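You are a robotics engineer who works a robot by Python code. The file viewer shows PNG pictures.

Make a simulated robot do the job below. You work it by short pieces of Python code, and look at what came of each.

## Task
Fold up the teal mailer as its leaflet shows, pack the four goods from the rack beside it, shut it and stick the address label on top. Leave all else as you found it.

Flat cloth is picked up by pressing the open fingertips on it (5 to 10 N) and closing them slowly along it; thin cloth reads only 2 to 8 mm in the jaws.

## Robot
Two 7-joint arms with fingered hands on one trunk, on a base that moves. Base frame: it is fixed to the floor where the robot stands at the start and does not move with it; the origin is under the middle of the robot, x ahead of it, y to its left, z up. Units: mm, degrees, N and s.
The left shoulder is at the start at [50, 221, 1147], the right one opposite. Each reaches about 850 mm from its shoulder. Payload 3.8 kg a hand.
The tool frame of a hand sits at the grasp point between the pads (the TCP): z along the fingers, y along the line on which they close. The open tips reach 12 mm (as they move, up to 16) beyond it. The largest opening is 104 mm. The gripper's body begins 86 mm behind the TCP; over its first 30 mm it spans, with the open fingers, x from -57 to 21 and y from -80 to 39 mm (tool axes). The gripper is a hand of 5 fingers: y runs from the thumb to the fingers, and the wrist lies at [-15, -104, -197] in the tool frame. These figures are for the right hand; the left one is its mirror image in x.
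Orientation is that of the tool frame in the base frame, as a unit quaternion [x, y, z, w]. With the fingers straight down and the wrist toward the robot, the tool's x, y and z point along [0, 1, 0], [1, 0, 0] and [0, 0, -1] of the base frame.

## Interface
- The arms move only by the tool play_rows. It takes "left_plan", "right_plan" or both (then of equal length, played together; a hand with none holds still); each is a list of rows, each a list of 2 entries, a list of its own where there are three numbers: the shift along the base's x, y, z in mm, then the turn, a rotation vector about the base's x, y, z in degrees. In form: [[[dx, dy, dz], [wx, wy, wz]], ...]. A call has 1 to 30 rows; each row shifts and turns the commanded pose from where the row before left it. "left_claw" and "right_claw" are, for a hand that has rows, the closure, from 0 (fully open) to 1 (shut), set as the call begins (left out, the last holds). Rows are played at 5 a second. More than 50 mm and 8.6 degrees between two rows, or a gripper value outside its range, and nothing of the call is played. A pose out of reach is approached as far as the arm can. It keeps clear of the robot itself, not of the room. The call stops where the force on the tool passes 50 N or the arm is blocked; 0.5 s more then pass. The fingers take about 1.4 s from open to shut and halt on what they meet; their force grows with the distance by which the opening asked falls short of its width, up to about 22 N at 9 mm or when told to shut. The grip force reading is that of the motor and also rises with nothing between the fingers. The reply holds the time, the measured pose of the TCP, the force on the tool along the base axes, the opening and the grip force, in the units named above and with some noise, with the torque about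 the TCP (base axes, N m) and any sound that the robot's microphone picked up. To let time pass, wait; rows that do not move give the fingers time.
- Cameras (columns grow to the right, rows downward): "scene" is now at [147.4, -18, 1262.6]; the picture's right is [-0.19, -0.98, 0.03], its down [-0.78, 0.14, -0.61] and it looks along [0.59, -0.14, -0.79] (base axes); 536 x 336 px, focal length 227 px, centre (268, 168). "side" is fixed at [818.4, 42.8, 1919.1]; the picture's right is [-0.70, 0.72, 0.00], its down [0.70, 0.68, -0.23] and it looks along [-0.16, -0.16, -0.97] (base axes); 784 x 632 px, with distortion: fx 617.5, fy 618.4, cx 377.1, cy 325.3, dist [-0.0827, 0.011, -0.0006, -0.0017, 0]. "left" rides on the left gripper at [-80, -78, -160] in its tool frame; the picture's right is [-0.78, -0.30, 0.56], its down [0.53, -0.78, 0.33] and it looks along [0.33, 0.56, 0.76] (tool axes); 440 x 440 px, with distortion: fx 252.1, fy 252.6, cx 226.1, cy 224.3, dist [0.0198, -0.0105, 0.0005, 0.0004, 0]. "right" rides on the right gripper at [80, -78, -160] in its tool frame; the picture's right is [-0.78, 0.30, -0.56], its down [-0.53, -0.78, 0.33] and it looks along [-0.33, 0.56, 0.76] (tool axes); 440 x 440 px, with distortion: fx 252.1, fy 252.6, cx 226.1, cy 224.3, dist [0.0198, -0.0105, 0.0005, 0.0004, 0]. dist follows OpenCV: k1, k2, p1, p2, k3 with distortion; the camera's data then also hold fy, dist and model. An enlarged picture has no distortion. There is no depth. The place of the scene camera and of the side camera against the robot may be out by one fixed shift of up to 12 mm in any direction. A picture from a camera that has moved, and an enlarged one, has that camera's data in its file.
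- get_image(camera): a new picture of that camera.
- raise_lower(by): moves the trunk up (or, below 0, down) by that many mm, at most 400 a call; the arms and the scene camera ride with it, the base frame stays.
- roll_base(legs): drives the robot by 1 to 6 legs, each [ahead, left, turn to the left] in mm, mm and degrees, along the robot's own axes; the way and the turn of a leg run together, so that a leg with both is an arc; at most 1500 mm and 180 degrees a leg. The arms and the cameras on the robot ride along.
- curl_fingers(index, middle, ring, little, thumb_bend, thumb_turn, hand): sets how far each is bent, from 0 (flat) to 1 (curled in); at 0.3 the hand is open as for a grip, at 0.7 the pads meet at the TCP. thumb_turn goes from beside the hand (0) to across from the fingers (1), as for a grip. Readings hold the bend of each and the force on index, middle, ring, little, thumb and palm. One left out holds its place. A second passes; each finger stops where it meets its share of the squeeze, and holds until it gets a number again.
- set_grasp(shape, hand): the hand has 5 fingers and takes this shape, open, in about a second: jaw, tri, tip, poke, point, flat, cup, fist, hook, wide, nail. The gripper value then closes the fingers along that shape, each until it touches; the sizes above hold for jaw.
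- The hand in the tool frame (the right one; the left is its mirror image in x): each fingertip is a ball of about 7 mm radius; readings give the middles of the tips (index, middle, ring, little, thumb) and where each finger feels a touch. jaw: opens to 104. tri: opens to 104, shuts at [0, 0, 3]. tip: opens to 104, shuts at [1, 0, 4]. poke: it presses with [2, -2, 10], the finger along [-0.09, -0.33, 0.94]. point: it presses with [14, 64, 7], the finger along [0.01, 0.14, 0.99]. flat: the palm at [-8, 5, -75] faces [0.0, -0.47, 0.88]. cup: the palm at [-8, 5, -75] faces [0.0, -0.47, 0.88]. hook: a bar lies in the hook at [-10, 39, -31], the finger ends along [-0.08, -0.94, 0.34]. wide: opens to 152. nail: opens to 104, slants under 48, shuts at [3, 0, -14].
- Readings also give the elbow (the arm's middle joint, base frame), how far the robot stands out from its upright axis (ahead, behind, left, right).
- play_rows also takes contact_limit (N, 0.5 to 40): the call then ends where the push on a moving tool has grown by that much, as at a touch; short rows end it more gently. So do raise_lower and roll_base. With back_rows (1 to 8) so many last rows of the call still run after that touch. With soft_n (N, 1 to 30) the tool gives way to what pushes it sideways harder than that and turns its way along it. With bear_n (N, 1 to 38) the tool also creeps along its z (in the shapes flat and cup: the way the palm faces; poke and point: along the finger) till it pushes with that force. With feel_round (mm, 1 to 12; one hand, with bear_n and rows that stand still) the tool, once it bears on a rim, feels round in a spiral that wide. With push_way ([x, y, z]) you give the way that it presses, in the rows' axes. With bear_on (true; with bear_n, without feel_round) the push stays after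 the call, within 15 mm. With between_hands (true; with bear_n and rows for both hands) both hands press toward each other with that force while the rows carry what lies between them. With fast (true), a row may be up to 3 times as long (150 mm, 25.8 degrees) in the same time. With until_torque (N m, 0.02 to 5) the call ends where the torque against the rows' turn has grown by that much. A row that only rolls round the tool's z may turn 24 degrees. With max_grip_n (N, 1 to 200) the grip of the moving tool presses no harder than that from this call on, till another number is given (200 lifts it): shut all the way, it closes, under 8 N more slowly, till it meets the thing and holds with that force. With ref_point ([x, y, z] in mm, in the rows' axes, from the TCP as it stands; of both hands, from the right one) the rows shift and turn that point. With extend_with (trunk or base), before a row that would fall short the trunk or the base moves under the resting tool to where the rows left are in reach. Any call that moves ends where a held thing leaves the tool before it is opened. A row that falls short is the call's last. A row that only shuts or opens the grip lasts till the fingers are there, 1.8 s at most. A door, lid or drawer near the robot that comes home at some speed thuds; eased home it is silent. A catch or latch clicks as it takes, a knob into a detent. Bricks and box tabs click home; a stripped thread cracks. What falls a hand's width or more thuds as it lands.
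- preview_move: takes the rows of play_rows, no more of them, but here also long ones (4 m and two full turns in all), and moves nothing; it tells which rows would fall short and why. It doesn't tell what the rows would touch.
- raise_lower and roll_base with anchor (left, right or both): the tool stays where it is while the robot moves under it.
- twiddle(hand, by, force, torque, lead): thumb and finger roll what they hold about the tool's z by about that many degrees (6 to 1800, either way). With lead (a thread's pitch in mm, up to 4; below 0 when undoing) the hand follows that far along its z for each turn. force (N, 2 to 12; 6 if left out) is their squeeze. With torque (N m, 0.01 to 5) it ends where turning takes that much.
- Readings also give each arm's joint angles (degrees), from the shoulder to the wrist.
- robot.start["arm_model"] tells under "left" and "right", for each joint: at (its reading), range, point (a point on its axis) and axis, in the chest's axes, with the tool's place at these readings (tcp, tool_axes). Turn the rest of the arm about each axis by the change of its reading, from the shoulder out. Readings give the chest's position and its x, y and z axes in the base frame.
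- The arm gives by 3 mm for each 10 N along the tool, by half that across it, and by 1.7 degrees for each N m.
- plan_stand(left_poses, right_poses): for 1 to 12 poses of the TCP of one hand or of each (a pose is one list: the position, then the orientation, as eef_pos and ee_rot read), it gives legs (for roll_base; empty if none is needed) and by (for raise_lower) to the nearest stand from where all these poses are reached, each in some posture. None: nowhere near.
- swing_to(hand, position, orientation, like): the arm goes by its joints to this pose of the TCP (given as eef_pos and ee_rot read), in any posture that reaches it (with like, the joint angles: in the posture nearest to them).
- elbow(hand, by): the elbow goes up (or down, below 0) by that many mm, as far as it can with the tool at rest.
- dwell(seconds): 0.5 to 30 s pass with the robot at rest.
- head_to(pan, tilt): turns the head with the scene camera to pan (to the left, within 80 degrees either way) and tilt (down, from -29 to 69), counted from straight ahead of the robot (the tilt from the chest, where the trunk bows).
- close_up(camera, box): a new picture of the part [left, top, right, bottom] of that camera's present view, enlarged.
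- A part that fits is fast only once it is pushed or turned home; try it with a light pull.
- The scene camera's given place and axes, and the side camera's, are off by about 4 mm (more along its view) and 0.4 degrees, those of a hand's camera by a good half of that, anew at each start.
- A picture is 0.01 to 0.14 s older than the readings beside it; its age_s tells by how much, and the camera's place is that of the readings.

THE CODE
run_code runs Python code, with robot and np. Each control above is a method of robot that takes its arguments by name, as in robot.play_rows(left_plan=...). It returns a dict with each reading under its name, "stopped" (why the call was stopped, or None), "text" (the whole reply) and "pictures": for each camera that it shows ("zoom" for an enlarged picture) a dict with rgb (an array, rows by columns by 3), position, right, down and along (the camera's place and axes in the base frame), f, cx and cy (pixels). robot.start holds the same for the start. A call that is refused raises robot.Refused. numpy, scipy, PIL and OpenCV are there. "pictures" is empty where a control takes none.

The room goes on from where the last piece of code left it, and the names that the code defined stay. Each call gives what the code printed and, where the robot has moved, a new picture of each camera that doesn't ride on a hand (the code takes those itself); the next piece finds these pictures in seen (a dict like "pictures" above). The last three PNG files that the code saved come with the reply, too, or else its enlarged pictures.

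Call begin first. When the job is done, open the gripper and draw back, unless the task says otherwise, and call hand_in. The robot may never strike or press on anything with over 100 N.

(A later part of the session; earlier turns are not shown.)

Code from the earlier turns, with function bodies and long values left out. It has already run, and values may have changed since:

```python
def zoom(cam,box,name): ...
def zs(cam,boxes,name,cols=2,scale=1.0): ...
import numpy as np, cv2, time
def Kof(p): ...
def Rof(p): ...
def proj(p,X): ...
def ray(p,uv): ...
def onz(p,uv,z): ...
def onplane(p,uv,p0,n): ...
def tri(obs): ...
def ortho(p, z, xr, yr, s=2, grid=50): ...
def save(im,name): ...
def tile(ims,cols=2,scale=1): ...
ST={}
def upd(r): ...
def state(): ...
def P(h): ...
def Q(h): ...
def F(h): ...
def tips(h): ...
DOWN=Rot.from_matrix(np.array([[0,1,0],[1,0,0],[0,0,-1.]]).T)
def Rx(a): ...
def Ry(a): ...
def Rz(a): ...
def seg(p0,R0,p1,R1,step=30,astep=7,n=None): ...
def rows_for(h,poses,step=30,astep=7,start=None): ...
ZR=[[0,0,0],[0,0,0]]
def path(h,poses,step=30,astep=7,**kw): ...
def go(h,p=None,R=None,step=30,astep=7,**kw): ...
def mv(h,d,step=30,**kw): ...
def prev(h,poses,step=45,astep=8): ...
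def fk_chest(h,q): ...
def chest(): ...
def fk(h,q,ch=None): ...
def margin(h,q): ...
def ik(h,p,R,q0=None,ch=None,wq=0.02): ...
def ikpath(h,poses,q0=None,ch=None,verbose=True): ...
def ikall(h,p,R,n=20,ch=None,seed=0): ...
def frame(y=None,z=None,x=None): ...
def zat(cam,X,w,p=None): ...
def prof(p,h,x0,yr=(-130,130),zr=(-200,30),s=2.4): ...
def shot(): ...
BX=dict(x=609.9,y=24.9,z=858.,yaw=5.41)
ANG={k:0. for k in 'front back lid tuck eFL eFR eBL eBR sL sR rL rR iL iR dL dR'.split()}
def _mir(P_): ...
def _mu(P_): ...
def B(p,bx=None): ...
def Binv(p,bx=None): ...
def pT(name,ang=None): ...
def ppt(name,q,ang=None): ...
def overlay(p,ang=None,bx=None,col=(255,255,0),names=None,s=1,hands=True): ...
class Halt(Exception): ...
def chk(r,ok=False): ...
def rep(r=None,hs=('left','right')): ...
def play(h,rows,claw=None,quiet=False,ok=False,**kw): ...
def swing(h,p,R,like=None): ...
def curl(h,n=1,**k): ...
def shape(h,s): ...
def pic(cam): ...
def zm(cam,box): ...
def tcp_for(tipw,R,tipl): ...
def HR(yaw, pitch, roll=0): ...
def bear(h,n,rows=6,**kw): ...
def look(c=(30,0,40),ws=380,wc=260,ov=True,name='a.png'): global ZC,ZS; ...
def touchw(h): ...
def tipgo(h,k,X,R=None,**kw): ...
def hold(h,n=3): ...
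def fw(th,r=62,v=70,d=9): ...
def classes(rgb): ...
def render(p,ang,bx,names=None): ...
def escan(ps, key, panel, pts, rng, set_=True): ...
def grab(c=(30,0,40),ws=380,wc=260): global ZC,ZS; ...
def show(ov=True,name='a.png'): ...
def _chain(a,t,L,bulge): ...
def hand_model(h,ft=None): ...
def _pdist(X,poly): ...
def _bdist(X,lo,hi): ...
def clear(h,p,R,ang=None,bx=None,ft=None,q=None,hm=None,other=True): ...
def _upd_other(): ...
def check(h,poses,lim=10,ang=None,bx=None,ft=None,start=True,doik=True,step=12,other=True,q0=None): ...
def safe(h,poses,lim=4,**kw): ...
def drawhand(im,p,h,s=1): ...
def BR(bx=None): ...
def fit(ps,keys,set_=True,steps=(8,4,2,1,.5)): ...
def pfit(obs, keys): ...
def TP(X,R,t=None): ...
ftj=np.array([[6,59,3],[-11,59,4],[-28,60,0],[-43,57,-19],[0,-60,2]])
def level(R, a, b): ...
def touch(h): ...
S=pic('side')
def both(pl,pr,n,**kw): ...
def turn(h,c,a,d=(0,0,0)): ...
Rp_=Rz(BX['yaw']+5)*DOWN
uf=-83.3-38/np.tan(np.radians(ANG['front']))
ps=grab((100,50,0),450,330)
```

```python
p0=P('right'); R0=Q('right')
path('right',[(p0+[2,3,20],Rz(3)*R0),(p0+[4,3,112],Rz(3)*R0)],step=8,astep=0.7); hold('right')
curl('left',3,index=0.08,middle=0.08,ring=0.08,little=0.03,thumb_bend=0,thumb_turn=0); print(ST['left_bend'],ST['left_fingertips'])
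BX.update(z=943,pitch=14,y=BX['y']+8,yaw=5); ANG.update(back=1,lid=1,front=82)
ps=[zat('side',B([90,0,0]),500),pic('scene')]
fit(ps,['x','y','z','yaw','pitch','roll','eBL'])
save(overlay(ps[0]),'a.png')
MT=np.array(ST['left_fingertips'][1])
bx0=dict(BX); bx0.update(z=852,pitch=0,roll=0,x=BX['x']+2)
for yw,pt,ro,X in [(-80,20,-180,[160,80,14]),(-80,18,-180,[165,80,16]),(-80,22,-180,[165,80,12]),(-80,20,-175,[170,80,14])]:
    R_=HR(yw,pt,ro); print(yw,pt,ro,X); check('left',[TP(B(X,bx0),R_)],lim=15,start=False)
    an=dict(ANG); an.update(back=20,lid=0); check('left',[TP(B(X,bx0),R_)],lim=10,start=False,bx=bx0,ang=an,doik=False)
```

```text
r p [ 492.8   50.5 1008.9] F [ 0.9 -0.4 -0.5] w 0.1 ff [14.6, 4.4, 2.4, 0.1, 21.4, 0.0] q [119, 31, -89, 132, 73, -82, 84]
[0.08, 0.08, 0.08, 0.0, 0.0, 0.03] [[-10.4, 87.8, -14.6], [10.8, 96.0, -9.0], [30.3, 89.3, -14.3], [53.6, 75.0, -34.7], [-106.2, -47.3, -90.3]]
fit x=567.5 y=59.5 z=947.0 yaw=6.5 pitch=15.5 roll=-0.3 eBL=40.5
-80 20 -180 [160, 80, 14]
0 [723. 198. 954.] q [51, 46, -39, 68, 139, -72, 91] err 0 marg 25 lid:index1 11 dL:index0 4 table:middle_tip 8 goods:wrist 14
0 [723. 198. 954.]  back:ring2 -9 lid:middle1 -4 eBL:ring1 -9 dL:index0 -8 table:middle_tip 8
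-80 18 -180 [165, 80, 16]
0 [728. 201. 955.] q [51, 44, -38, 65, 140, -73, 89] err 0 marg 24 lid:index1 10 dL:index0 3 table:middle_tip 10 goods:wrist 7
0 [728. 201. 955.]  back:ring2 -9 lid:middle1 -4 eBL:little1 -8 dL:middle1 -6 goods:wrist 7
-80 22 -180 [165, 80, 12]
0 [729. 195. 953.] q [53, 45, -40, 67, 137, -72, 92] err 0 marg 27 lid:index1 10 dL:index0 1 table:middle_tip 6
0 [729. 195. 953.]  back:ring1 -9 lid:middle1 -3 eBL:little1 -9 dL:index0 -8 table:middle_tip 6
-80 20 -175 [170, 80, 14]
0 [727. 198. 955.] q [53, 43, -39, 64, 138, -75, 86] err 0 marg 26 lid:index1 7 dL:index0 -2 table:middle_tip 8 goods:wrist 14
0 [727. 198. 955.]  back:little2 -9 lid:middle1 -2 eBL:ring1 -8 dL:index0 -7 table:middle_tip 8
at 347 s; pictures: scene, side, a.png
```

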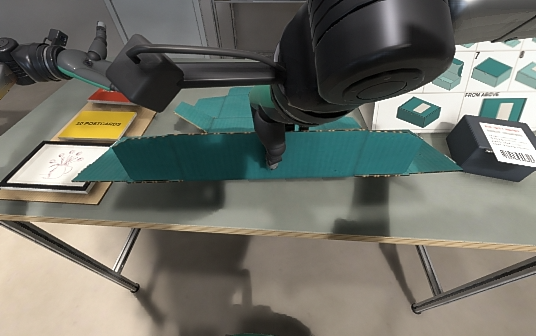

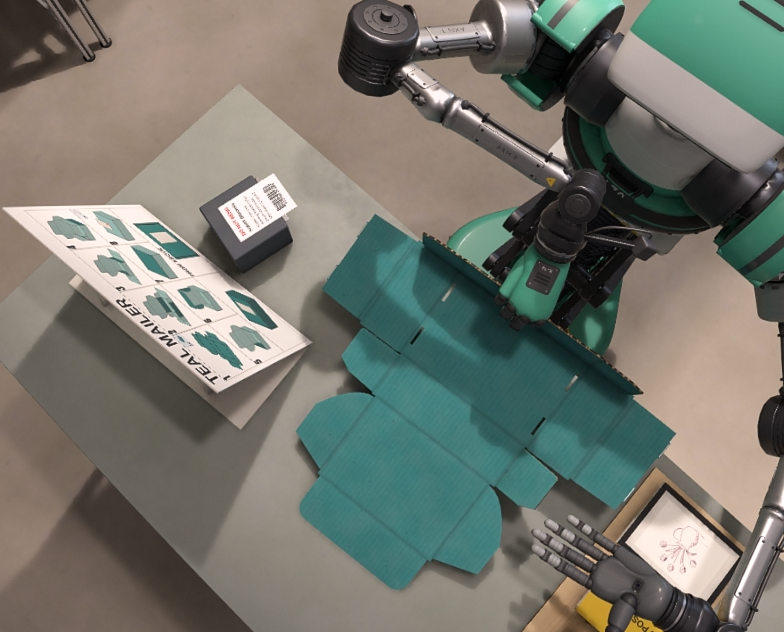

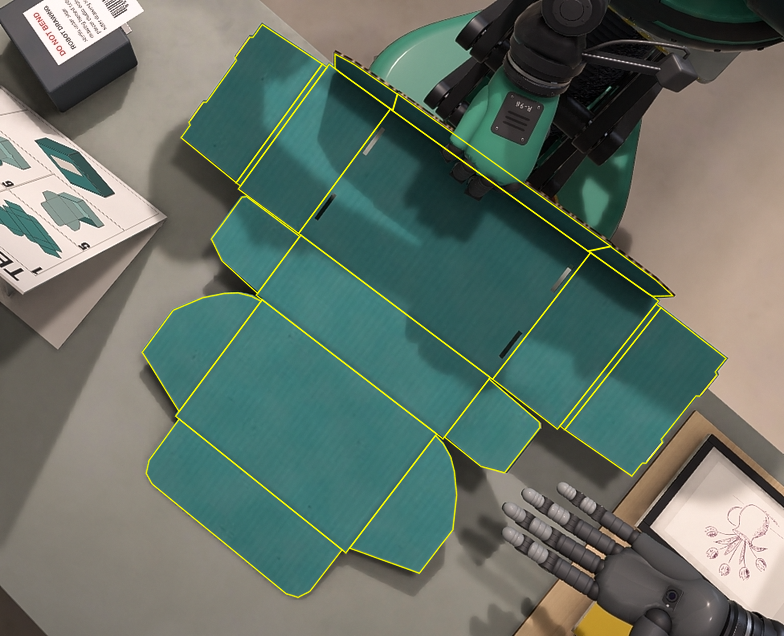

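```python
Rl=HR(-78,20,-178)
pl=[TP(B([170,250,70],bx0),Rl),TP(B([170,225,14],bx0),Rl),TP(B([170,82,13],bx0),Rl)]
check('left',pl,lim=10)
path('left',pl[:2],step=20,quiet=True); path('left',pl[2:],step=10)
Rl=HR(-80,14,-160)
pl=[TP(B([172,80,30],bx0),Rl)]; check('left',pl,lim=10)
path('left',pl,step=5,astep=3); hold('left'); print(touch('left'))
go('right',[491,52,896],Rz(-7)*Q('right'),step=8); hold('right'); rep(); print(touch('left'))
BX.update(z=865,pitch=-7); 
ps=grab((100,50,0),450,330)
for i in range(2): fit(ps,['x','y','z','yaw','pitch','roll','back','eBL'])
show()
```

```text
0 [ 710.  367. 1010.] q [61, 52, -35, 46, 141, -96, 87] err 0 marg 19 
1 [713. 343. 954.] q [57, 49, -36, 45, 140, -93, 81] err 0 marg 21 goods:palm -4 table:middle_tip 8
2 [729. 200. 953.] q [51, 45, -38, 68, 138, -71, 89] err 0 marg 23 table:middle_tip 7 goods:palm -0 dL:index0 2 lid:index1 10
l p [728.5 199.8 950.6] F [0.1 1.  0. ] w 166.4 ff [0.0, 0.0, 0.0, 0.0, 0.1, 0.3] q [50, 44, -37, 67, 138, -71, 89]
0 [710. 204. 965.] q [52, 40, -34, 59, 138, -82, 68] err 0 marg 26 lid:index2 -9 dL:index1 -8 table:little2 6 goods:wrist 2
l p [708.5 206.1 964.1] F [-0.2  0.2 -0.1] w 166.4 ff [0.1, 0.0, 0.0, 0.0, 0.0, 0.6] q [52, 39, -34, 58, 138, -83, 68]
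{'ix': [207.0, 91.0, -8.0]}
r p [493.5  53.8 896.1] F [ 0.6 -0.3  0.3] w 0.1 ff [12.7, 3.7, 4.7, 0.0, 21.0, 0.0] q [109, 25, -103, 132, 53, -82, 100]
l p [710.4 205.6 963.4] F [-0.4  0.6 -0.9] w 171.4 ff [0.8, 0.0, 0.0, 0.1, 0.0, 0.0] q [53, 39, -35, 57, 138, -83, 68]
r p [493.4  53.6 896.3] F [0.6 0.6 1.4] w 0.1 ff [12.8, 3.7, 3.8, 0.0, 20.0, 0.0] q [109, 25, -103, 132, 53, -82, 100]
{'ix': [194.0, 168.0, 15.0]}
fit x=575.5 y=65.5 z=871.5 yaw=7.1 pitch=-8.2 roll=2.4 back=1.5 eBL=38.5
fit x=575.5 y=65.5 z=871.5 yaw=7.1 pitch=-8.2 roll=2.4 back=1.5 eBL=36.5
at 359 s; pictures: scene, side, a.png
```

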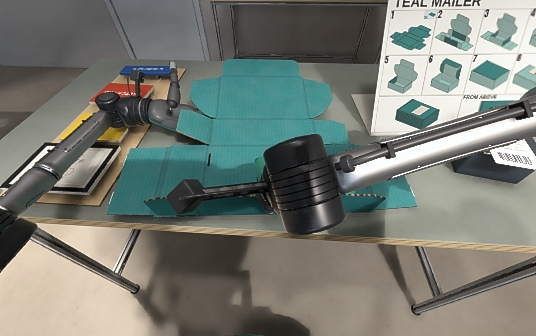

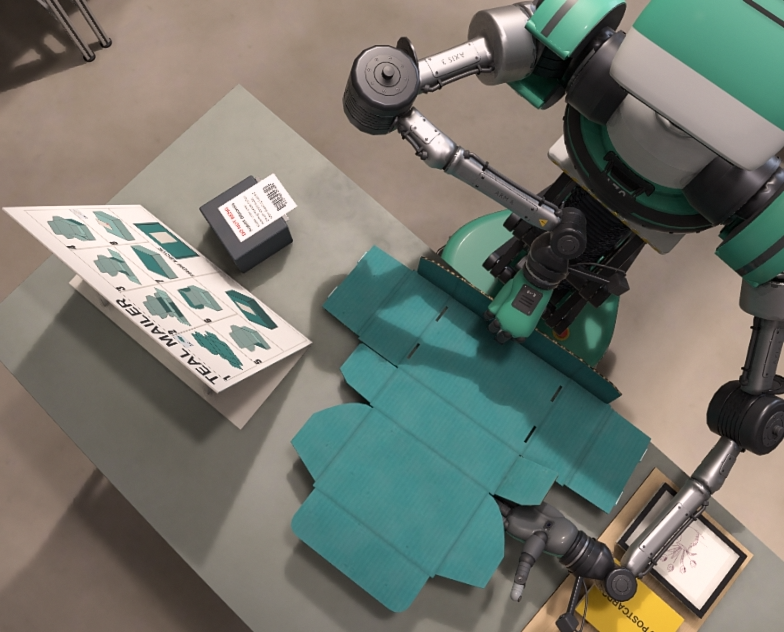

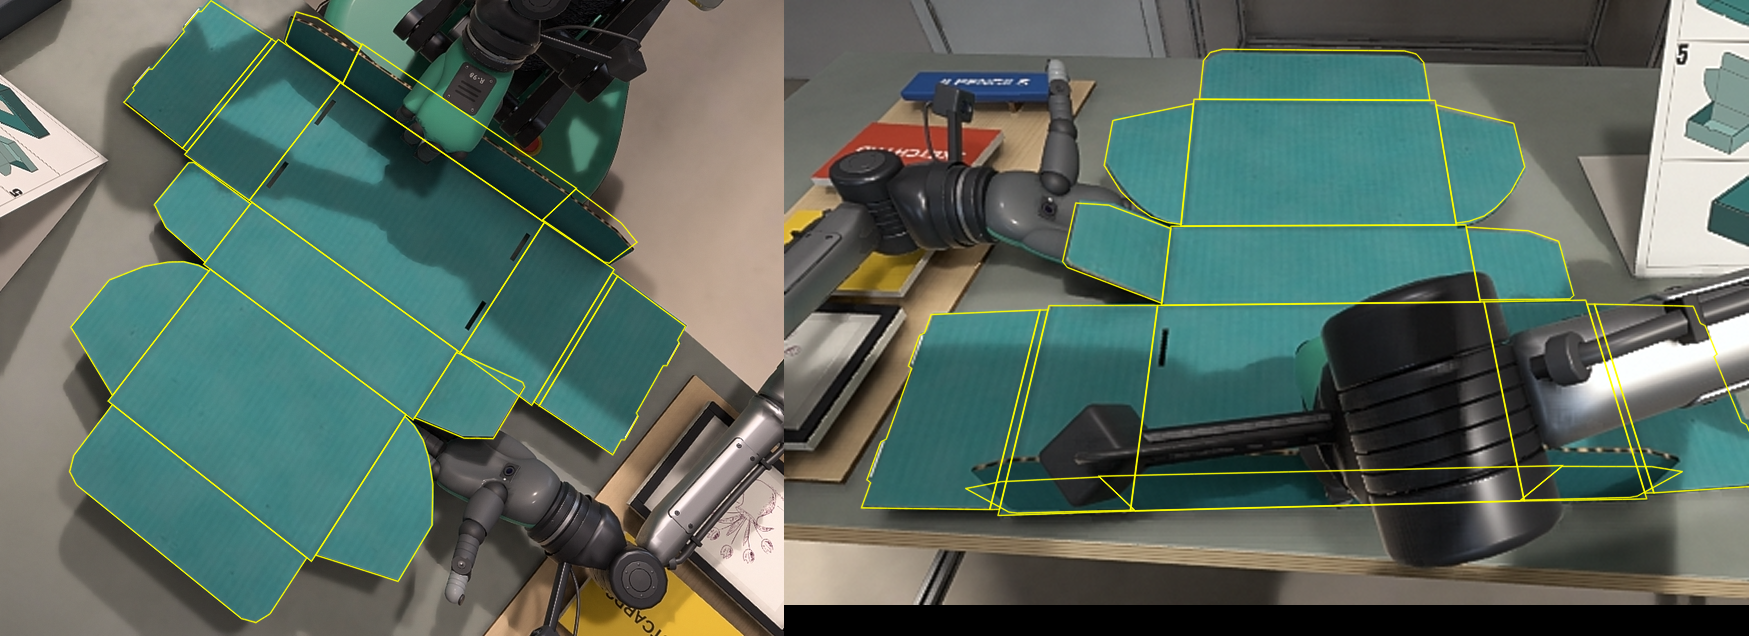

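```python
play('right',[ZR]*5,claw=0.5,quiet=True)
mv('right',[0,0,90],step=15,quiet=True)
ps=grab((100,50,0),450,330); fit(ps,['x','y','z','yaw','pitch','roll','back','eBL','front'])
bx0=dict(BX); bx0.update(z=852,pitch=0,roll=0,x=BX['x']+1)
Rh2=level(Rz(BX['yaw'])*Ry(-22)*Rz(84)*DOWN,[6,59,3],[0,-60,1])
pr=[([530,30,1020],Rz(45)*DOWN),(B([20,10,120],bx0),Rh2),(B([28,10,62],bx0),Rh2)]
check('right',pr,ft=ftj)
path('right',pr,claw=0,quiet=True)
r=go('right',B([28,10,4],bx0),Rh2,step=3,contact_limit=12,ok=True)
bear('right',18,push_way=[0,0,-1]); rep(); print(tips('right'))
BX.update(bx0); ANG.update(back=25)
ps=grab((100,50,0),450,330)
fit(ps,['x','y','yaw','back','lid','eBL','dL']); show(); print(touch('left')); print(Binv(tips('left')))
```

```text
fit x=574.5 y=63.0 z=875.5 yaw=7.2 pitch=-4.4 roll=4.3 back=1.0 eBL=37.0 front=87.0
0 [ 530.   30. 1020.] q [112, 42, -86, 126, 80, -67, 44] err 0 marg 13 
1 [594.  75. 972.] q [103, 36, -89, 112, 84, -49, -19] err 0 marg 21 
2 [602.  76. 914.] q [98, 35, -93, 111, 78, -44, -19] err 0 marg 33 
STOPPED: stopped in row 20 (right hand): the force on the tool changed by as much as was asked; the commanded pose now lies on the row's line, as far along as the tool got
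  > stopped in row 20 (right hand): the force on the tool changed by as much as was asked; the commanded pose now lies on the row's line, as far along as the tool got
r p [601.7  77.6 869.2] F [0.1 1.7 8.7] w 96.3 ff [5.7, 0.1, 0.0, 0.1, 3.1, 0.0] q [95, 35, -97, 110, 73, -39, -18]
r p [599.6  76.6 862.3] F [-3.1  1.  16.9] w 93.7 ff [4.2, 0.0, 0.0, 0.1, 11.5, 0.0] q [95, 34, -97, 110, 72, -39, -17]
l p [711.3 207.3 961.6] F [ 2.   1.3 -7.2] w 174.1 ff [0.7, 0.0, 0.0, 6.9, 0.1, 0.0] q [53, 40, -35, 57, 139, -83, 67]
r p [599.6  76.6 862.3] F [-3.1  1.  16.9] w 93.7 ff [4.2, 0.0, 0.0, 0.1, 11.5, 0.0] q [95, 34, -97, 110, 72, -39, -17]
[[594.2 133.3 858.5]
 [609.8 135.4 863.5]
 [623.7 136.7 874.6]
 [630.7 133.3 897.5]
 [601.8  16.9 859.9]]
fit x=576.0 y=57.5 yaw=6.3 back=25.5 lid=-1.0 eBL=35.5 dL=10.5
{'ix': [182.0, 159.0, 44.0], 'lit': [126.0, 127.0, 18.0]}
[[184.5  99.9  21.2]
 [167.2  89.3  27.3]
 [149.5  97.3  21.4]
 [127.8 122.1  14.9]
 [258.  231.8 134.9]]
at 374 s; pictures: scene, side, a.png
```

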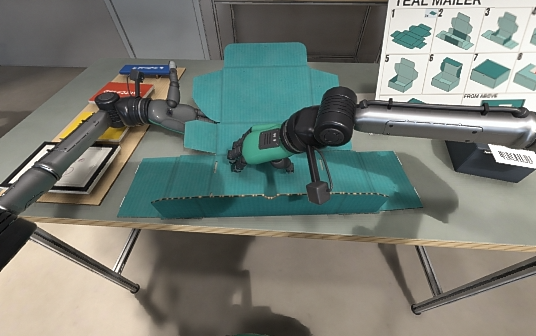

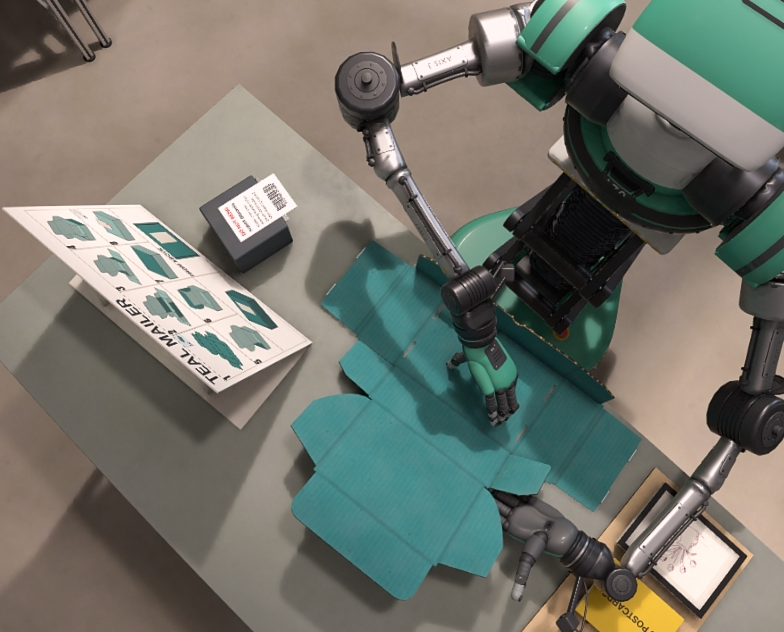

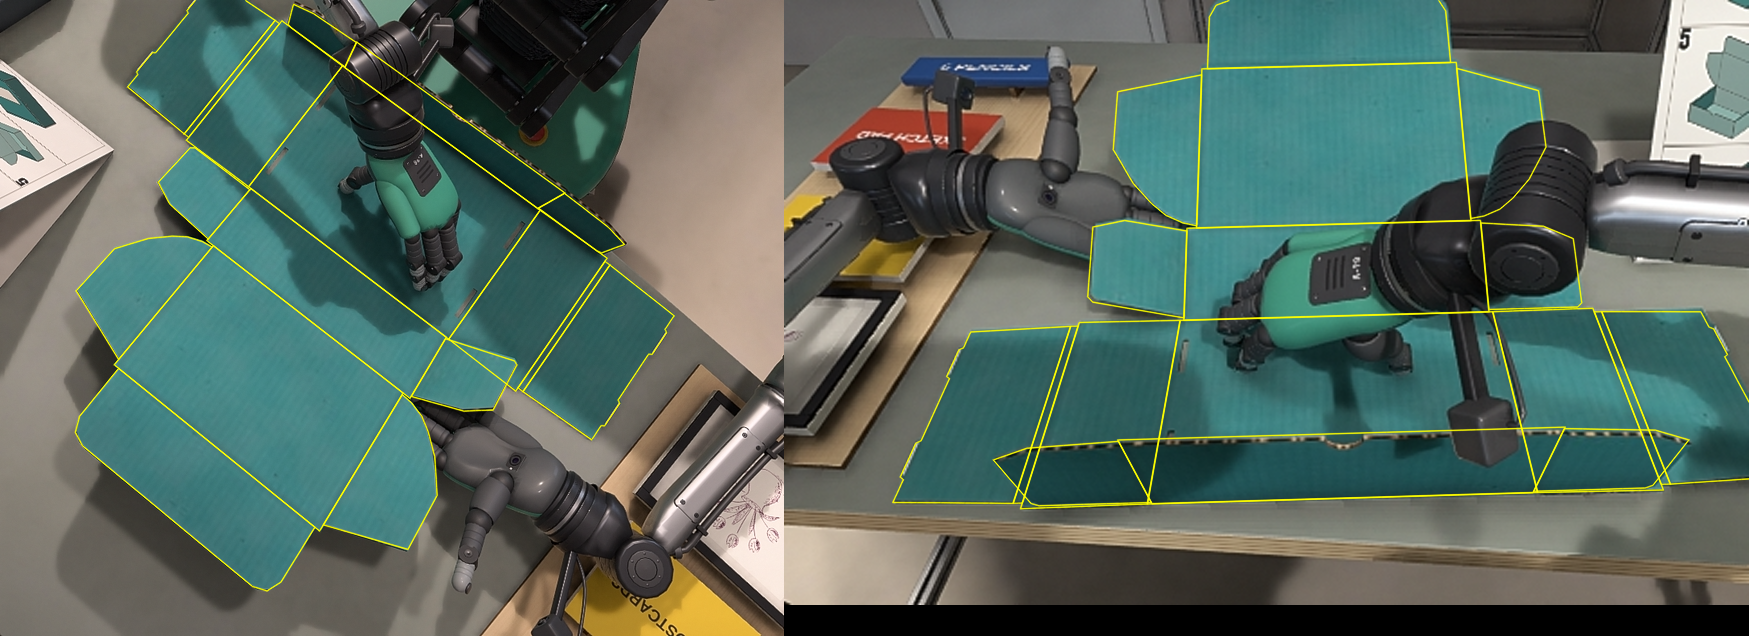

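```python
MT=np.array([10.8,96,-9.])
def bw(th,r=84,v=84,d=9):
    t=np.radians(th); return B([82.5+r*np.cos(t)+d*np.sin(t),v,r*np.sin(t)-d*np.cos(t)])
ths=(32,42,55,70,85,95)
pl=[TP(bw(th),Rz(BX['yaw'])*HR(-88-th*0.03,14+th*0.07,-180+th+10)) for th in ths]
angs=[dict(ANG,back=th,dL=0,lid=0) for th in ths]
ft=np.array([[-10.4, 87.8, -14.6], [10.8, 96.0, -9.0], [30.3, 89.3, -14.3], [53.6, 75.0, -34.7], [-106.2, -47.3, -90.3]])
check('left',pl,ang=angs,lim=12,ft=ft)
```

```text
0 [680. 201. 964.] q [55, 39, -35, 58, 134, -89, 49] err 0 marg 26 back:ring1 -3 lid:index2 -9 eBL:ring1 -3 dL:middle0 -9 table:little2 8
1 [663. 201. 970.] q [55, 41, -34, 62, 132, -90, 42] err 0 marg 25 back:ring1 -3 lid:index2 -9 eBL:ring1 -2 dL:middle0 -8
2 [640. 201. 973.] q [53, 43, -33, 67, 130, -90, 33] err 0 marg 25 back:ring1 -1 lid:index1 -9 eBL:ring1 -1 dL:index1 -9
3 [614. 203. 971.] q [51, 46, -31, 74, 128, -90, 22] err 0 marg 25 back:middle2 0 lid:index2 -6 eBL:ring1 2 dL:palm -11
4 [589. 206. 962.] q [48, 49, -29, 81, 125, -90, 11] err 0 marg 25 back:middle_tip 0 lid:index2 -5 eBL:ring1 5 dL:palm -5
5 [575. 209. 953.] q [46, 51, -27, 86, 123, -89, 3] err 0 marg 26 back:middle_tip 0 lid:index_tip -5 eBL:ring1 8 dL:index1 -0
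at 374 s; pictures: none, as the robot has not moved
```

```python
ths=(32,42,55,70,82,90)
pl=[TP(bw(th,r=80,d=10),Rz(BX['yaw'])*HR(-90-th*0.09,12+th*0.09,-180+th+2)) for th in ths]
angs=[dict(ANG,back=th,dL=0,lid=0) for th in ths]
check('left',pl,ang=angs,lim=12,ft=ft)
for k in range(3):
    path('left',pl[k:k+1],step=4,astep=2,quiet=True); hold('left'); rep(); print(touch('left'))
ANG.update(back=55); ps=grab((100,50,60),450,330)
fit(ps,['x','y','yaw','back','lid','eBL','dL']); show()
```

```text
0 [689. 205. 964.] q [59, 36, -37, 49, 135, -94, 54] err 0 marg 21 back:ring1 -3 lid:index1 -5 eBL:ring1 -2 dL:index0 -9 table:little2 8 goods:wrist 11
1 [672. 205. 971.] q [59, 37, -36, 53, 133, -96, 46] err 0 marg 19 back:ring1 -2 lid:index1 -4 eBL:ring1 -1 dL:index0 -6
2 [649. 205. 976.] q [58, 39, -35, 58, 131, -97, 37] err 0 marg 18 back:ring2 -0 lid:index2 -3 eBL:ring1 1 dL:palm -5
3 [623. 208. 975.] q [57, 41, -34, 64, 128, -98, 25] err 0 marg 17 back:middle2 1 lid:index2 -2 eBL:ring1 4 dL:palm 0
4 [603. 211. 969.] q [56, 43, -33, 69, 126, -99, 16] err 0 marg 16 back:middle_tip 1 lid:index_tip -1 eBL:ring1 7 dL:index1 4
5 [591. 213. 963.] q [54, 44, -32, 72, 125, -99, 9] err 0 marg 16 back:middle_tip 1 lid:index_tip -1 eBL:ring1 10 dL:index1 6
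l p [687.8 203.3 963.6] F [1.9 1.  1.1] w 174.9 ff [1.7, 1.2, 0.5, 0.0, 0.0, 0.7] q [59, 36, -36, 50, 134, -94, 54]
r p [601.   77.4 864.1] F [-0.3 -1.3 17.3] w 91.5 ff [8.5, 0.0, 0.0, 0.1, 9.4, 0.0] q [94, 34, -97, 109, 72, -39, -18]
{'ix': [176.0, 159.0, 59.0], 'mid': [150.0, 84.0, 38.0]}
l p [671.3 204.8 970.9] F [ 1.1  0.1 -3.3] w 175.1 ff [0.0, 1.0, 0.4, 0.0, 0.0, 1.1] q [59, 37, -35, 52, 132, -96, 46]
r p [600.9  77.4 864.1] F [-1.  -0.4 17. ] w 91.6 ff [7.8, 0.0, 0.0, 0.0, 10.1, 0.0] q [94, 34, -97, 109, 72, -39, -18]
{'mid': [144.0, 85.0, 49.0], 'ring': [130.0, 98.0, 38.0]}
l p [648.8 206.1 978.2] F [ 0.9  0.7 -3.6] w 174.3 ff [0.0, 1.9, 1.2, 0.0, 0.1, 0.9] q [58, 38, -34, 57, 130, -98, 38]
r p [601.   77.5 864.2] F [-1.5 -0.7 18.8] w 91.6 ff [8.2, 0.1, 0.0, 0.0, 9.7, 0.0] q [94, 34, -97, 109, 72, -39, -18]
{'mid': [130.0, 85.0, 65.0], 'ring': [121.0, 99.0, 52.0]}
fit x=575.5 y=57.0 yaw=6.3 back=55.0 lid=-1.5 eBL=36.5 dL=10.0
at 385 s; pictures: scene, side, a.png
```

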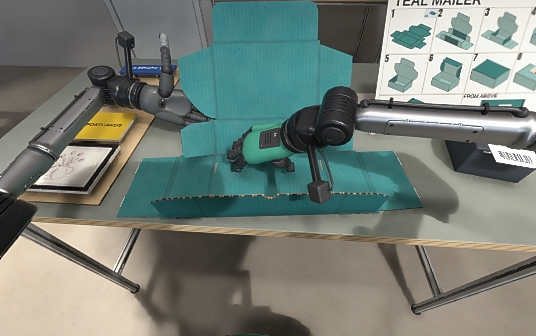

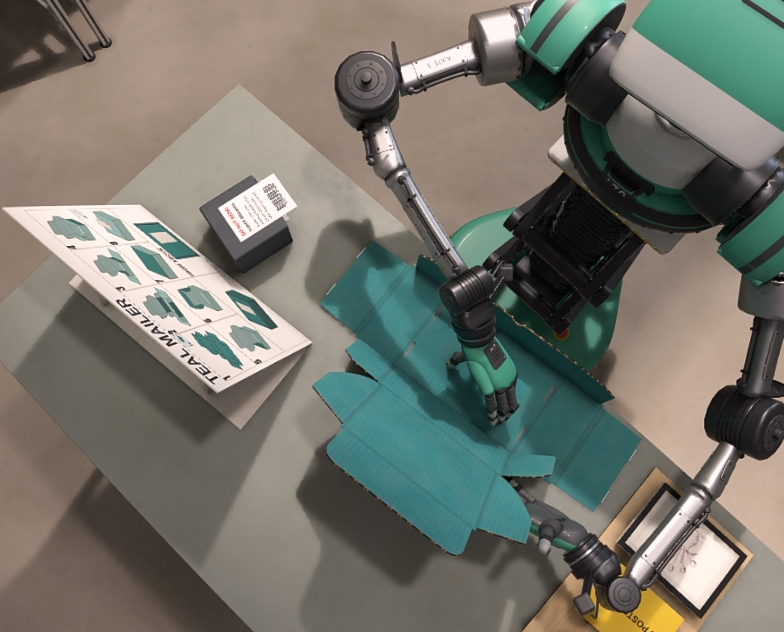

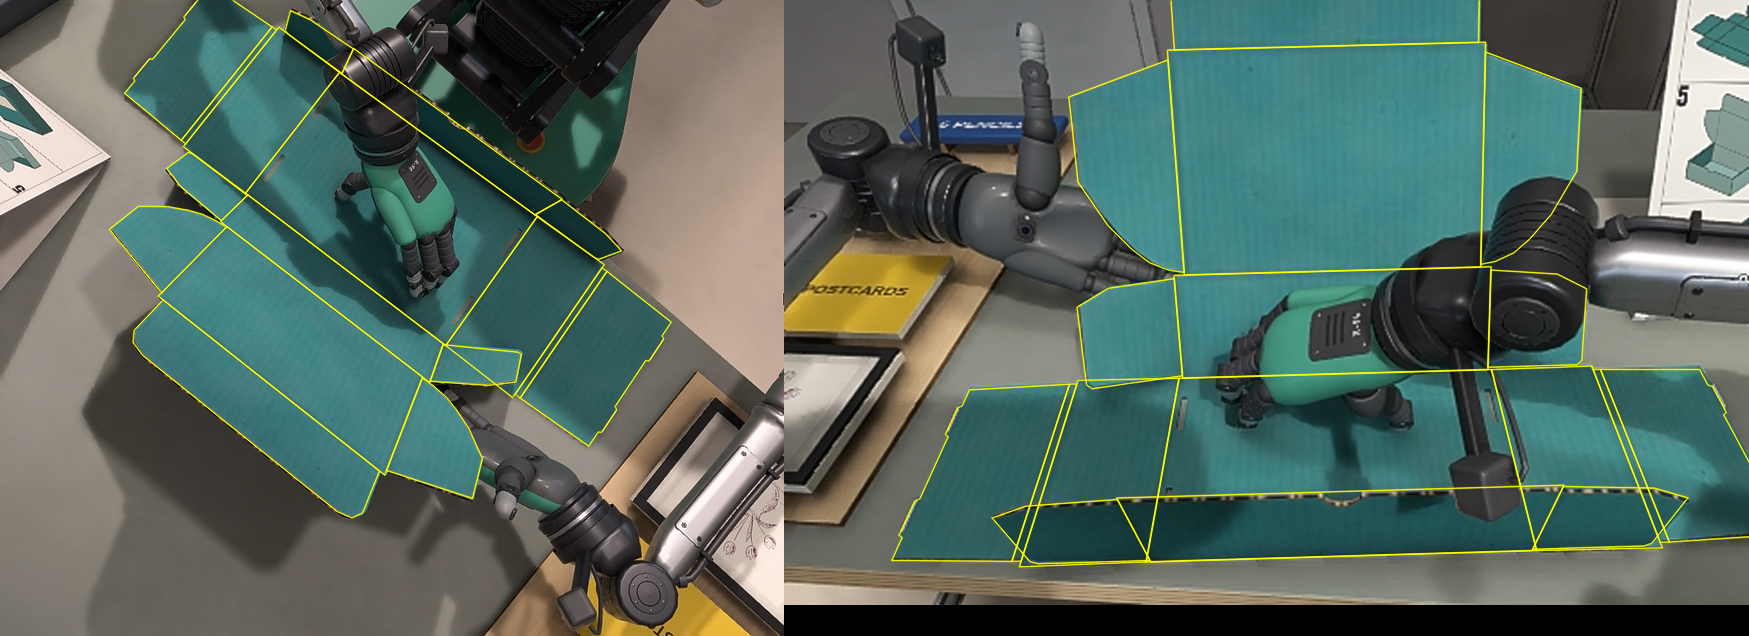

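```python
path('left',pl[3:],step=4,astep=2,quiet=True); hold('left'); rep(); print(touch('left'))
ANG.update(back=89); ps=grab((100,50,120),450,400)
fit(ps,['x','y','yaw','back','lid','eBL','dL']); show(name='b.png')
path('left',[pl[4],pl[3],pl[2],TP(bw(50,r=84,d=14),pl[2][1])],step=8,astep=3,quiet=True); hold('left',5); rep(); print(touch('left'))
ANG.update(back=62); ps=grab((100,50,120),450,400)
fit(ps,['x','y','yaw','back','lid','eBL','dL']); show()
```

```text
STOPPED: stopped in row 10 (left hand): the held thing left the tool; the commanded pose is now the measured one
  > stopped in row 10 (left hand): the held thing left the tool; the commanded pose is now the measured one
l p [624.  207.  974.5] F [2.2 0.2 0.3] w 174.4 ff [0.1, 1.7, 0.0, 0.1, 0.0, 0.6] q [57, 41, -34, 64, 128, -98, 25]
r p [600.9  77.5 864.2] F [-0.5  0.1 17.5] w 91.5 ff [8.0, 0.1, 0.0, 0.1, 9.7, 0.1] q [94, 34, -97, 109, 72, -39, -18]
Traceback (most recent call last):
  File "code55", line 1, in <module>
    path('left',pl[3:],step=4,astep=2,quiet=True); hold('left'); rep(); print(touch('left'))
    ~~~~^^^^^^^^^^^^^^^^^^^^^^^^^^^^^^^^^^^^^^^^^
Halt: stopped in row 10 (left hand): the held thing left the tool; the commanded pose is now the measured one
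at 389 s; pictures: scene, side
```

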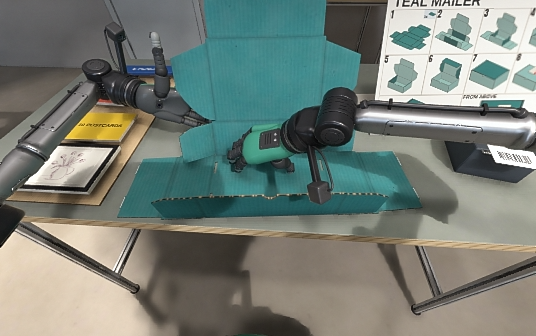

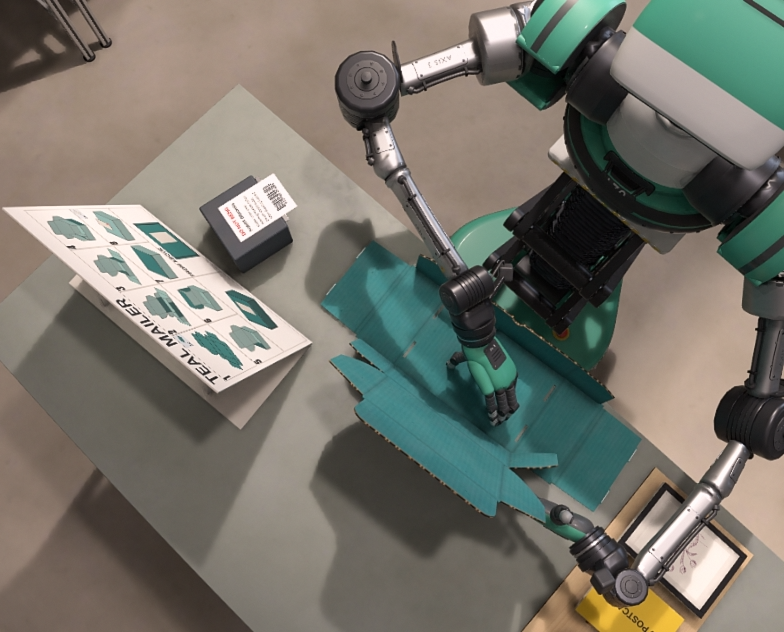

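```python
def push(h,poses,step=4,astep=2,**kw):
    for pz in poses:
        for t in range(4):
            r=path(h,[pz],step=step,astep=astep,quiet=True,ok=True,**kw)
            if r['stopped'] and 'held thing' in r['stopped']: continue
            if r['stopped'] or 'out of reach' in r['text']: rep(r); raise Halt('push')
            break
    return r
push('left',pl[4:]); hold('left'); rep(); print(touch('left'))
ANG.update(back=89); ps=grab((100,50,120),450,400)
fit(ps,['x','y','yaw','back','lid','eBL','dL']); show(name='b.png')
push('left',[pl[4],pl[3],pl[2],TP(bw(50,r=84,d=14),pl[2][1])],step=8,astep=3); hold('left',5); rep(); print(touch('left'))
ANG.update(back=62); ps=grab((100,50,120),450,400)
fit(ps,['x','y','yaw','back','lid','eBL','dL']); show()
```

```text
l p [589.6 212.8 963.6] F [ 2.3 -0.8 -1.6] w 174.2 ff [0.0, 2.3, 0.0, 0.0, 0.1, 0.1] q [54, 44, -31, 72, 124, -100, 10]
r p [600.9  77.5 864.2] F [-1.5  1.2 18. ] w 91.5 ff [8.1, 0.0, 0.0, 0.1, 9.5, 0.0] q [94, 34, -97, 109, 72, -39, -18]
{'mid': [86.0, 83.0, 82.0]}
fit x=576.0 y=56.5 yaw=6.3 back=89.0 lid=2.0 eBL=38.5 dL=10.0
l p [657.7 204.8 971.6] F [-0.1 -0.1 -0.2] w 174.1 ff [0.1, 0.0, 0.0, 0.0, 0.1, 0.0] q [61, 35, -34, 51, 128, -100, 35]
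r p [600.9  77.5 864.3] F [-0.3  0.8 16.9] w 91.4 ff [8.1, 0.1, 0.0, 0.0, 9.3, 0.1] q [94, 34, -97, 109, 72, -39, -18]
{'mid': [137.0, 84.0, 62.0]}
fit x=575.5 y=57.5 yaw=6.3 back=57.0 lid=0.0 eBL=37.5 dL=6.0
at 405 s; pictures: scene, side, b.png, a.png
```

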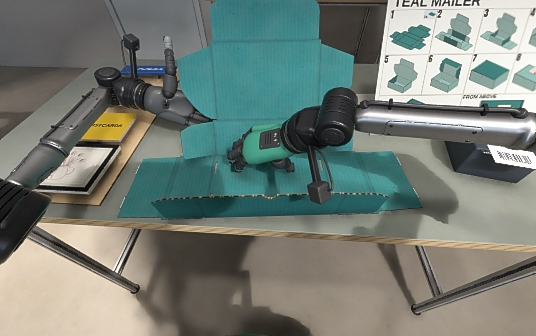

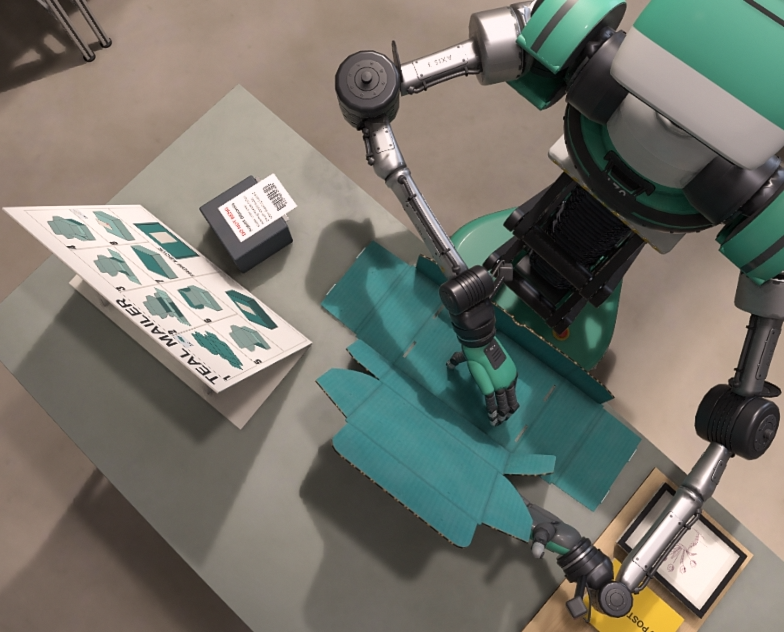

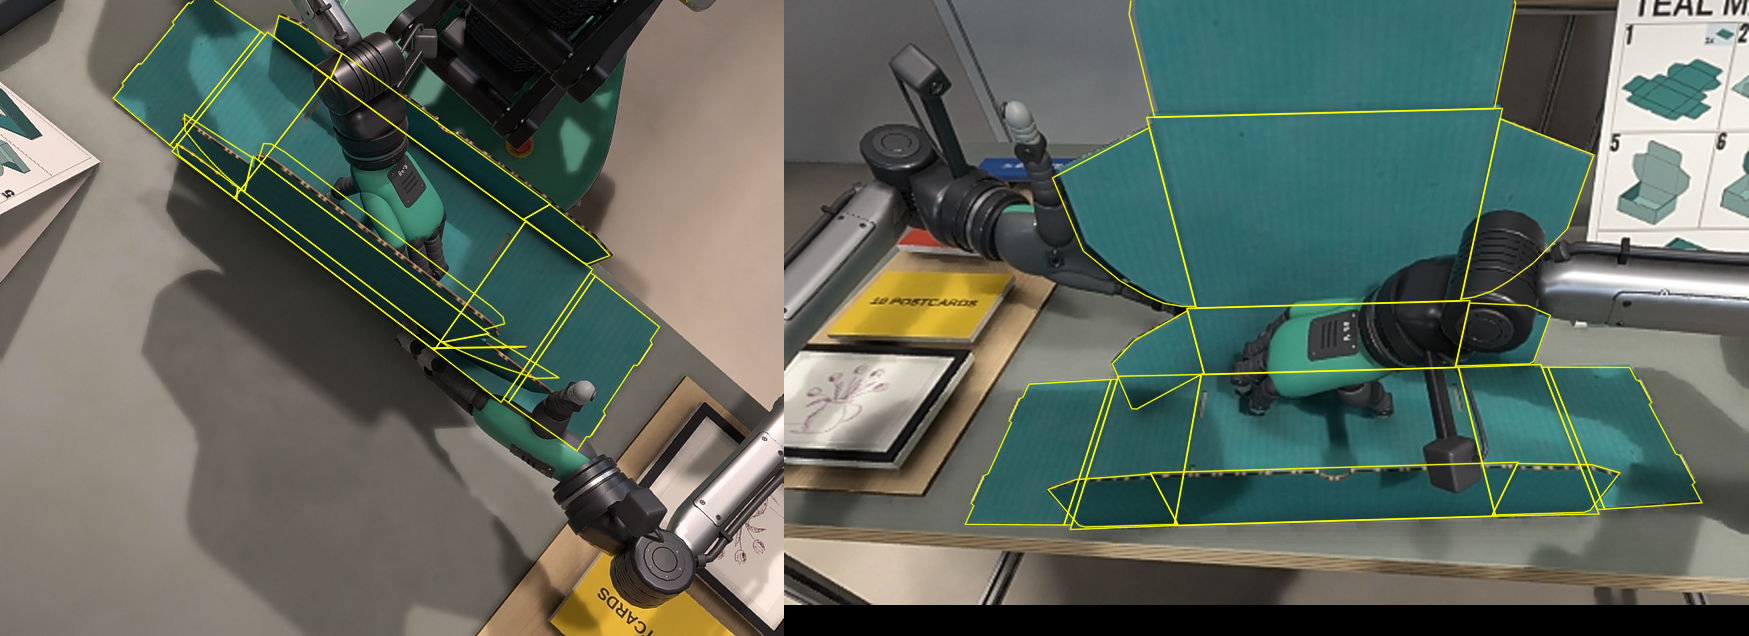

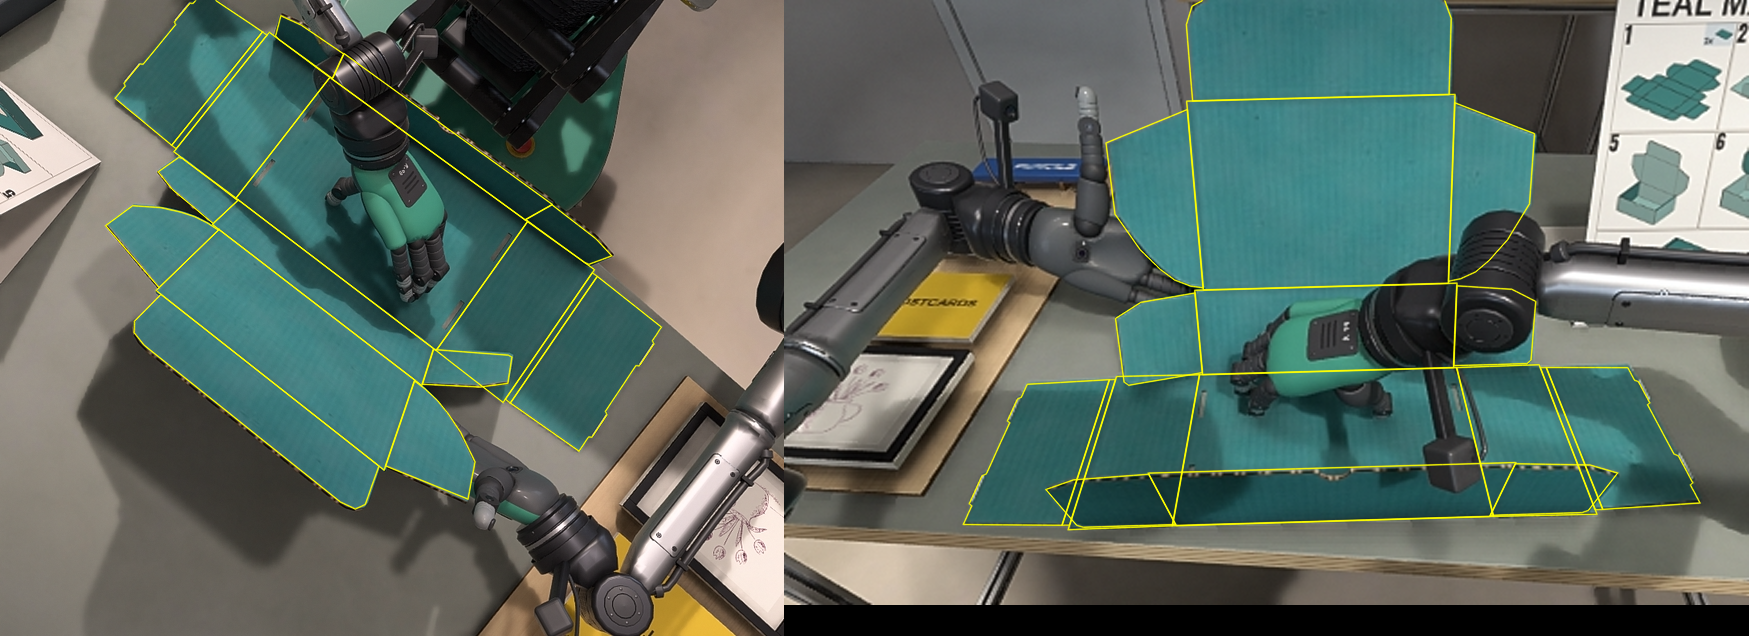

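```python
push('left',[pl[2],pl[3],pl[4],pl[5]],step=6,astep=3); hold('left'); rep()
ANG.update(back=89.5,lid=1,dL=8)
R0=Q('right'); pb=Binv(P('right')); print(pb, Binv(tips('right')))
Rs=level(Rz(BX['yaw'])*Ry(-28)*Rz(84)*DOWN,[6,59,3],[0,-60,1])
def ear_needed(h,p,R,key='eBL',rng=range(60,-60,-2),ang=None):
    hm=hand_model(h)
    for a in rng:
        an=dict(ang or ANG); an[key]=a
        c=clear(h,p,R,an,hm=hm,other=False)[key]
        if c[0]>0 and prevhit: return a,last
        prevhit=c[0]<=0 if a!=rng[0] else c[0]<=0
        last=c[1]
    return None
pr=[(B([2,40,11]),Rs),(B([2,108,11]),Rs),(B([35,110,11]),Rs),(B([62,112,11]),Rs)]
check('right',pr,ang=[dict(ANG,eBL=a) for a in (38,38,10,-26)],lim=10)
hm=hand_model('right')
print([(a,round(clear('right',*pr[-1],dict(ANG,eBL=a),hm=hm,other=False)['eBL'][0])) for a in range(-45,0,5)])
```

```text
l p [590.1 212.2 963. ] F [ 2.   0.6 -0.2] w 174.4 ff [0.0, 2.1, 0.0, 0.0, 0.1, 0.0] q [54, 44, -31, 72, 124, -100, 10]
r p [600.8  77.6 864.3] F [-2.1  0.5 18.1] w 91.4 ff [8.5, 0.0, 0.0, 0.0, 9.5, 0.0] q [94, 35, -97, 109, 73, -39, -18]
[27.4 17.2 12.3] [[ 27.1  70.6   8.4]
 [ 43.4  74.6  14. ]
 [ 57.4  74.5  25.1]
 [ 64.   70.2  48. ]
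 [ 22.6 -41.9  10.6]]
0 [573.  97. 863.] q [90, 33, -95, 117, 52, -43, -3] err 0 marg 27 floor:index_tip -1 table:index_tip 1
1 [566. 165. 863.] q [89, 20, -94, 109, 48, -47, 2] err 0 marg 35 floor:thumb_tip 2 eBL:little_tip 7 sL:index_tip -1 table:index_tip 1
2 [598. 171. 863.] q [90, 18, -94, 102, 54, -44, -3] err 0 marg 41 floor:thumb_tip 2 eBL:little_tip -0 sL:index_tip -1 table:index_tip 1
3 [625. 176. 863.] q [90, 16, -94, 95, 58, -42, -9] err 0 marg 39 floor:thumb_tip 2 lid:palm 9 eBL:little_tip -1 sL:index_tip -1 dL:little0 -2 table:index_tip 1
[(-45, 12), (-40, 9), (-35, 5), (-30, 2), (-25, -2), (-20, -6), (-15, -7), (-10, -8), (-5, -8)]
at 414 s; pictures: scene, side
```

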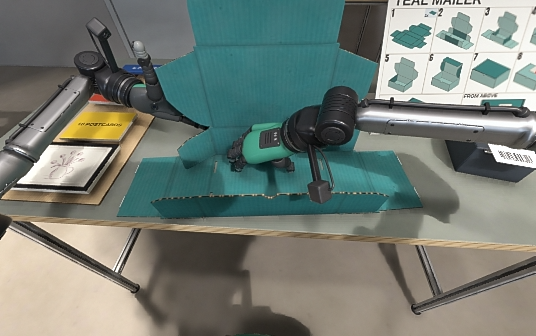

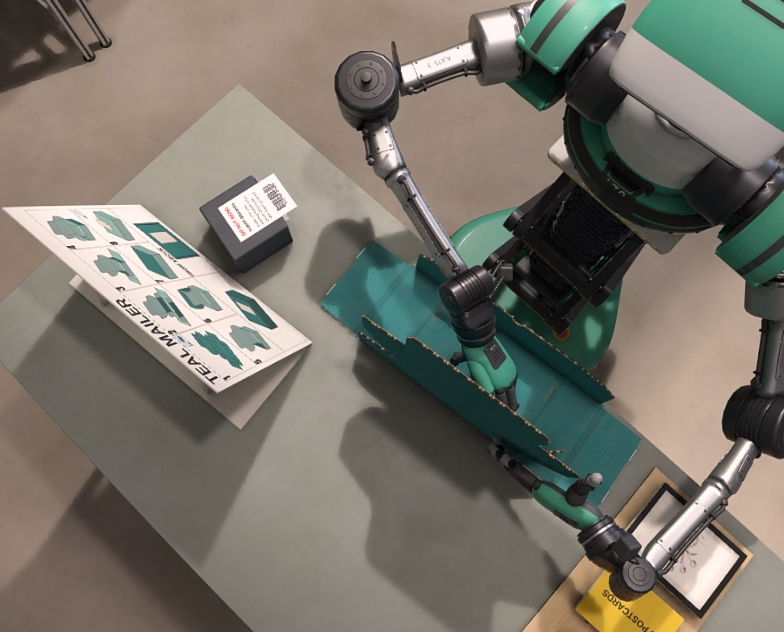

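```python
push('left',[TP(bw(90,r=92,d=9.5),pl[5][1])]); hold('left')
print(clear('left',P('left'),Q('left'),dict(ANG,eBL=-28),other=False)['eBL'])
def slide(h,p,R,n_,step=4):
    p=np.array(p,float); p[2]=P(h)[2]
    return play(h,seg(P(h),Q(h),p,R,step=step,astep=1.5)+[ZR]*2,bear_n=n_,bear_on=True,push_way=[0,0,-1])
slide('right',B([2,108,11]),Rs,14); print(Binv(tips('right')))
ps=grab((50,50,100),400,330); fit(ps,['x','y','yaw','back','eBL']); show()
```

```text
(4.944595674394035, 'little0')
r p [565.3 161.2 864.2] F [ 0.1 -4.9 13.8] w 89.6 ff [37.8, 0.1, 0.1, 0.0, 8.2, 0.1] q [90, 21, -95, 110, 49, -47, 3]
[[  2.6 150.9   6.5]
 [ 18.3 161.3  15.1]
 [ 31.  161.   27.6]
 [ 35.  156.9  51.1]
 [ -2.2  49.    9.4]]
fit x=564.5 y=82.5 yaw=8.8 back=87.0 eBL=38.0
at 424 s; pictures: scene, side, a.png
```

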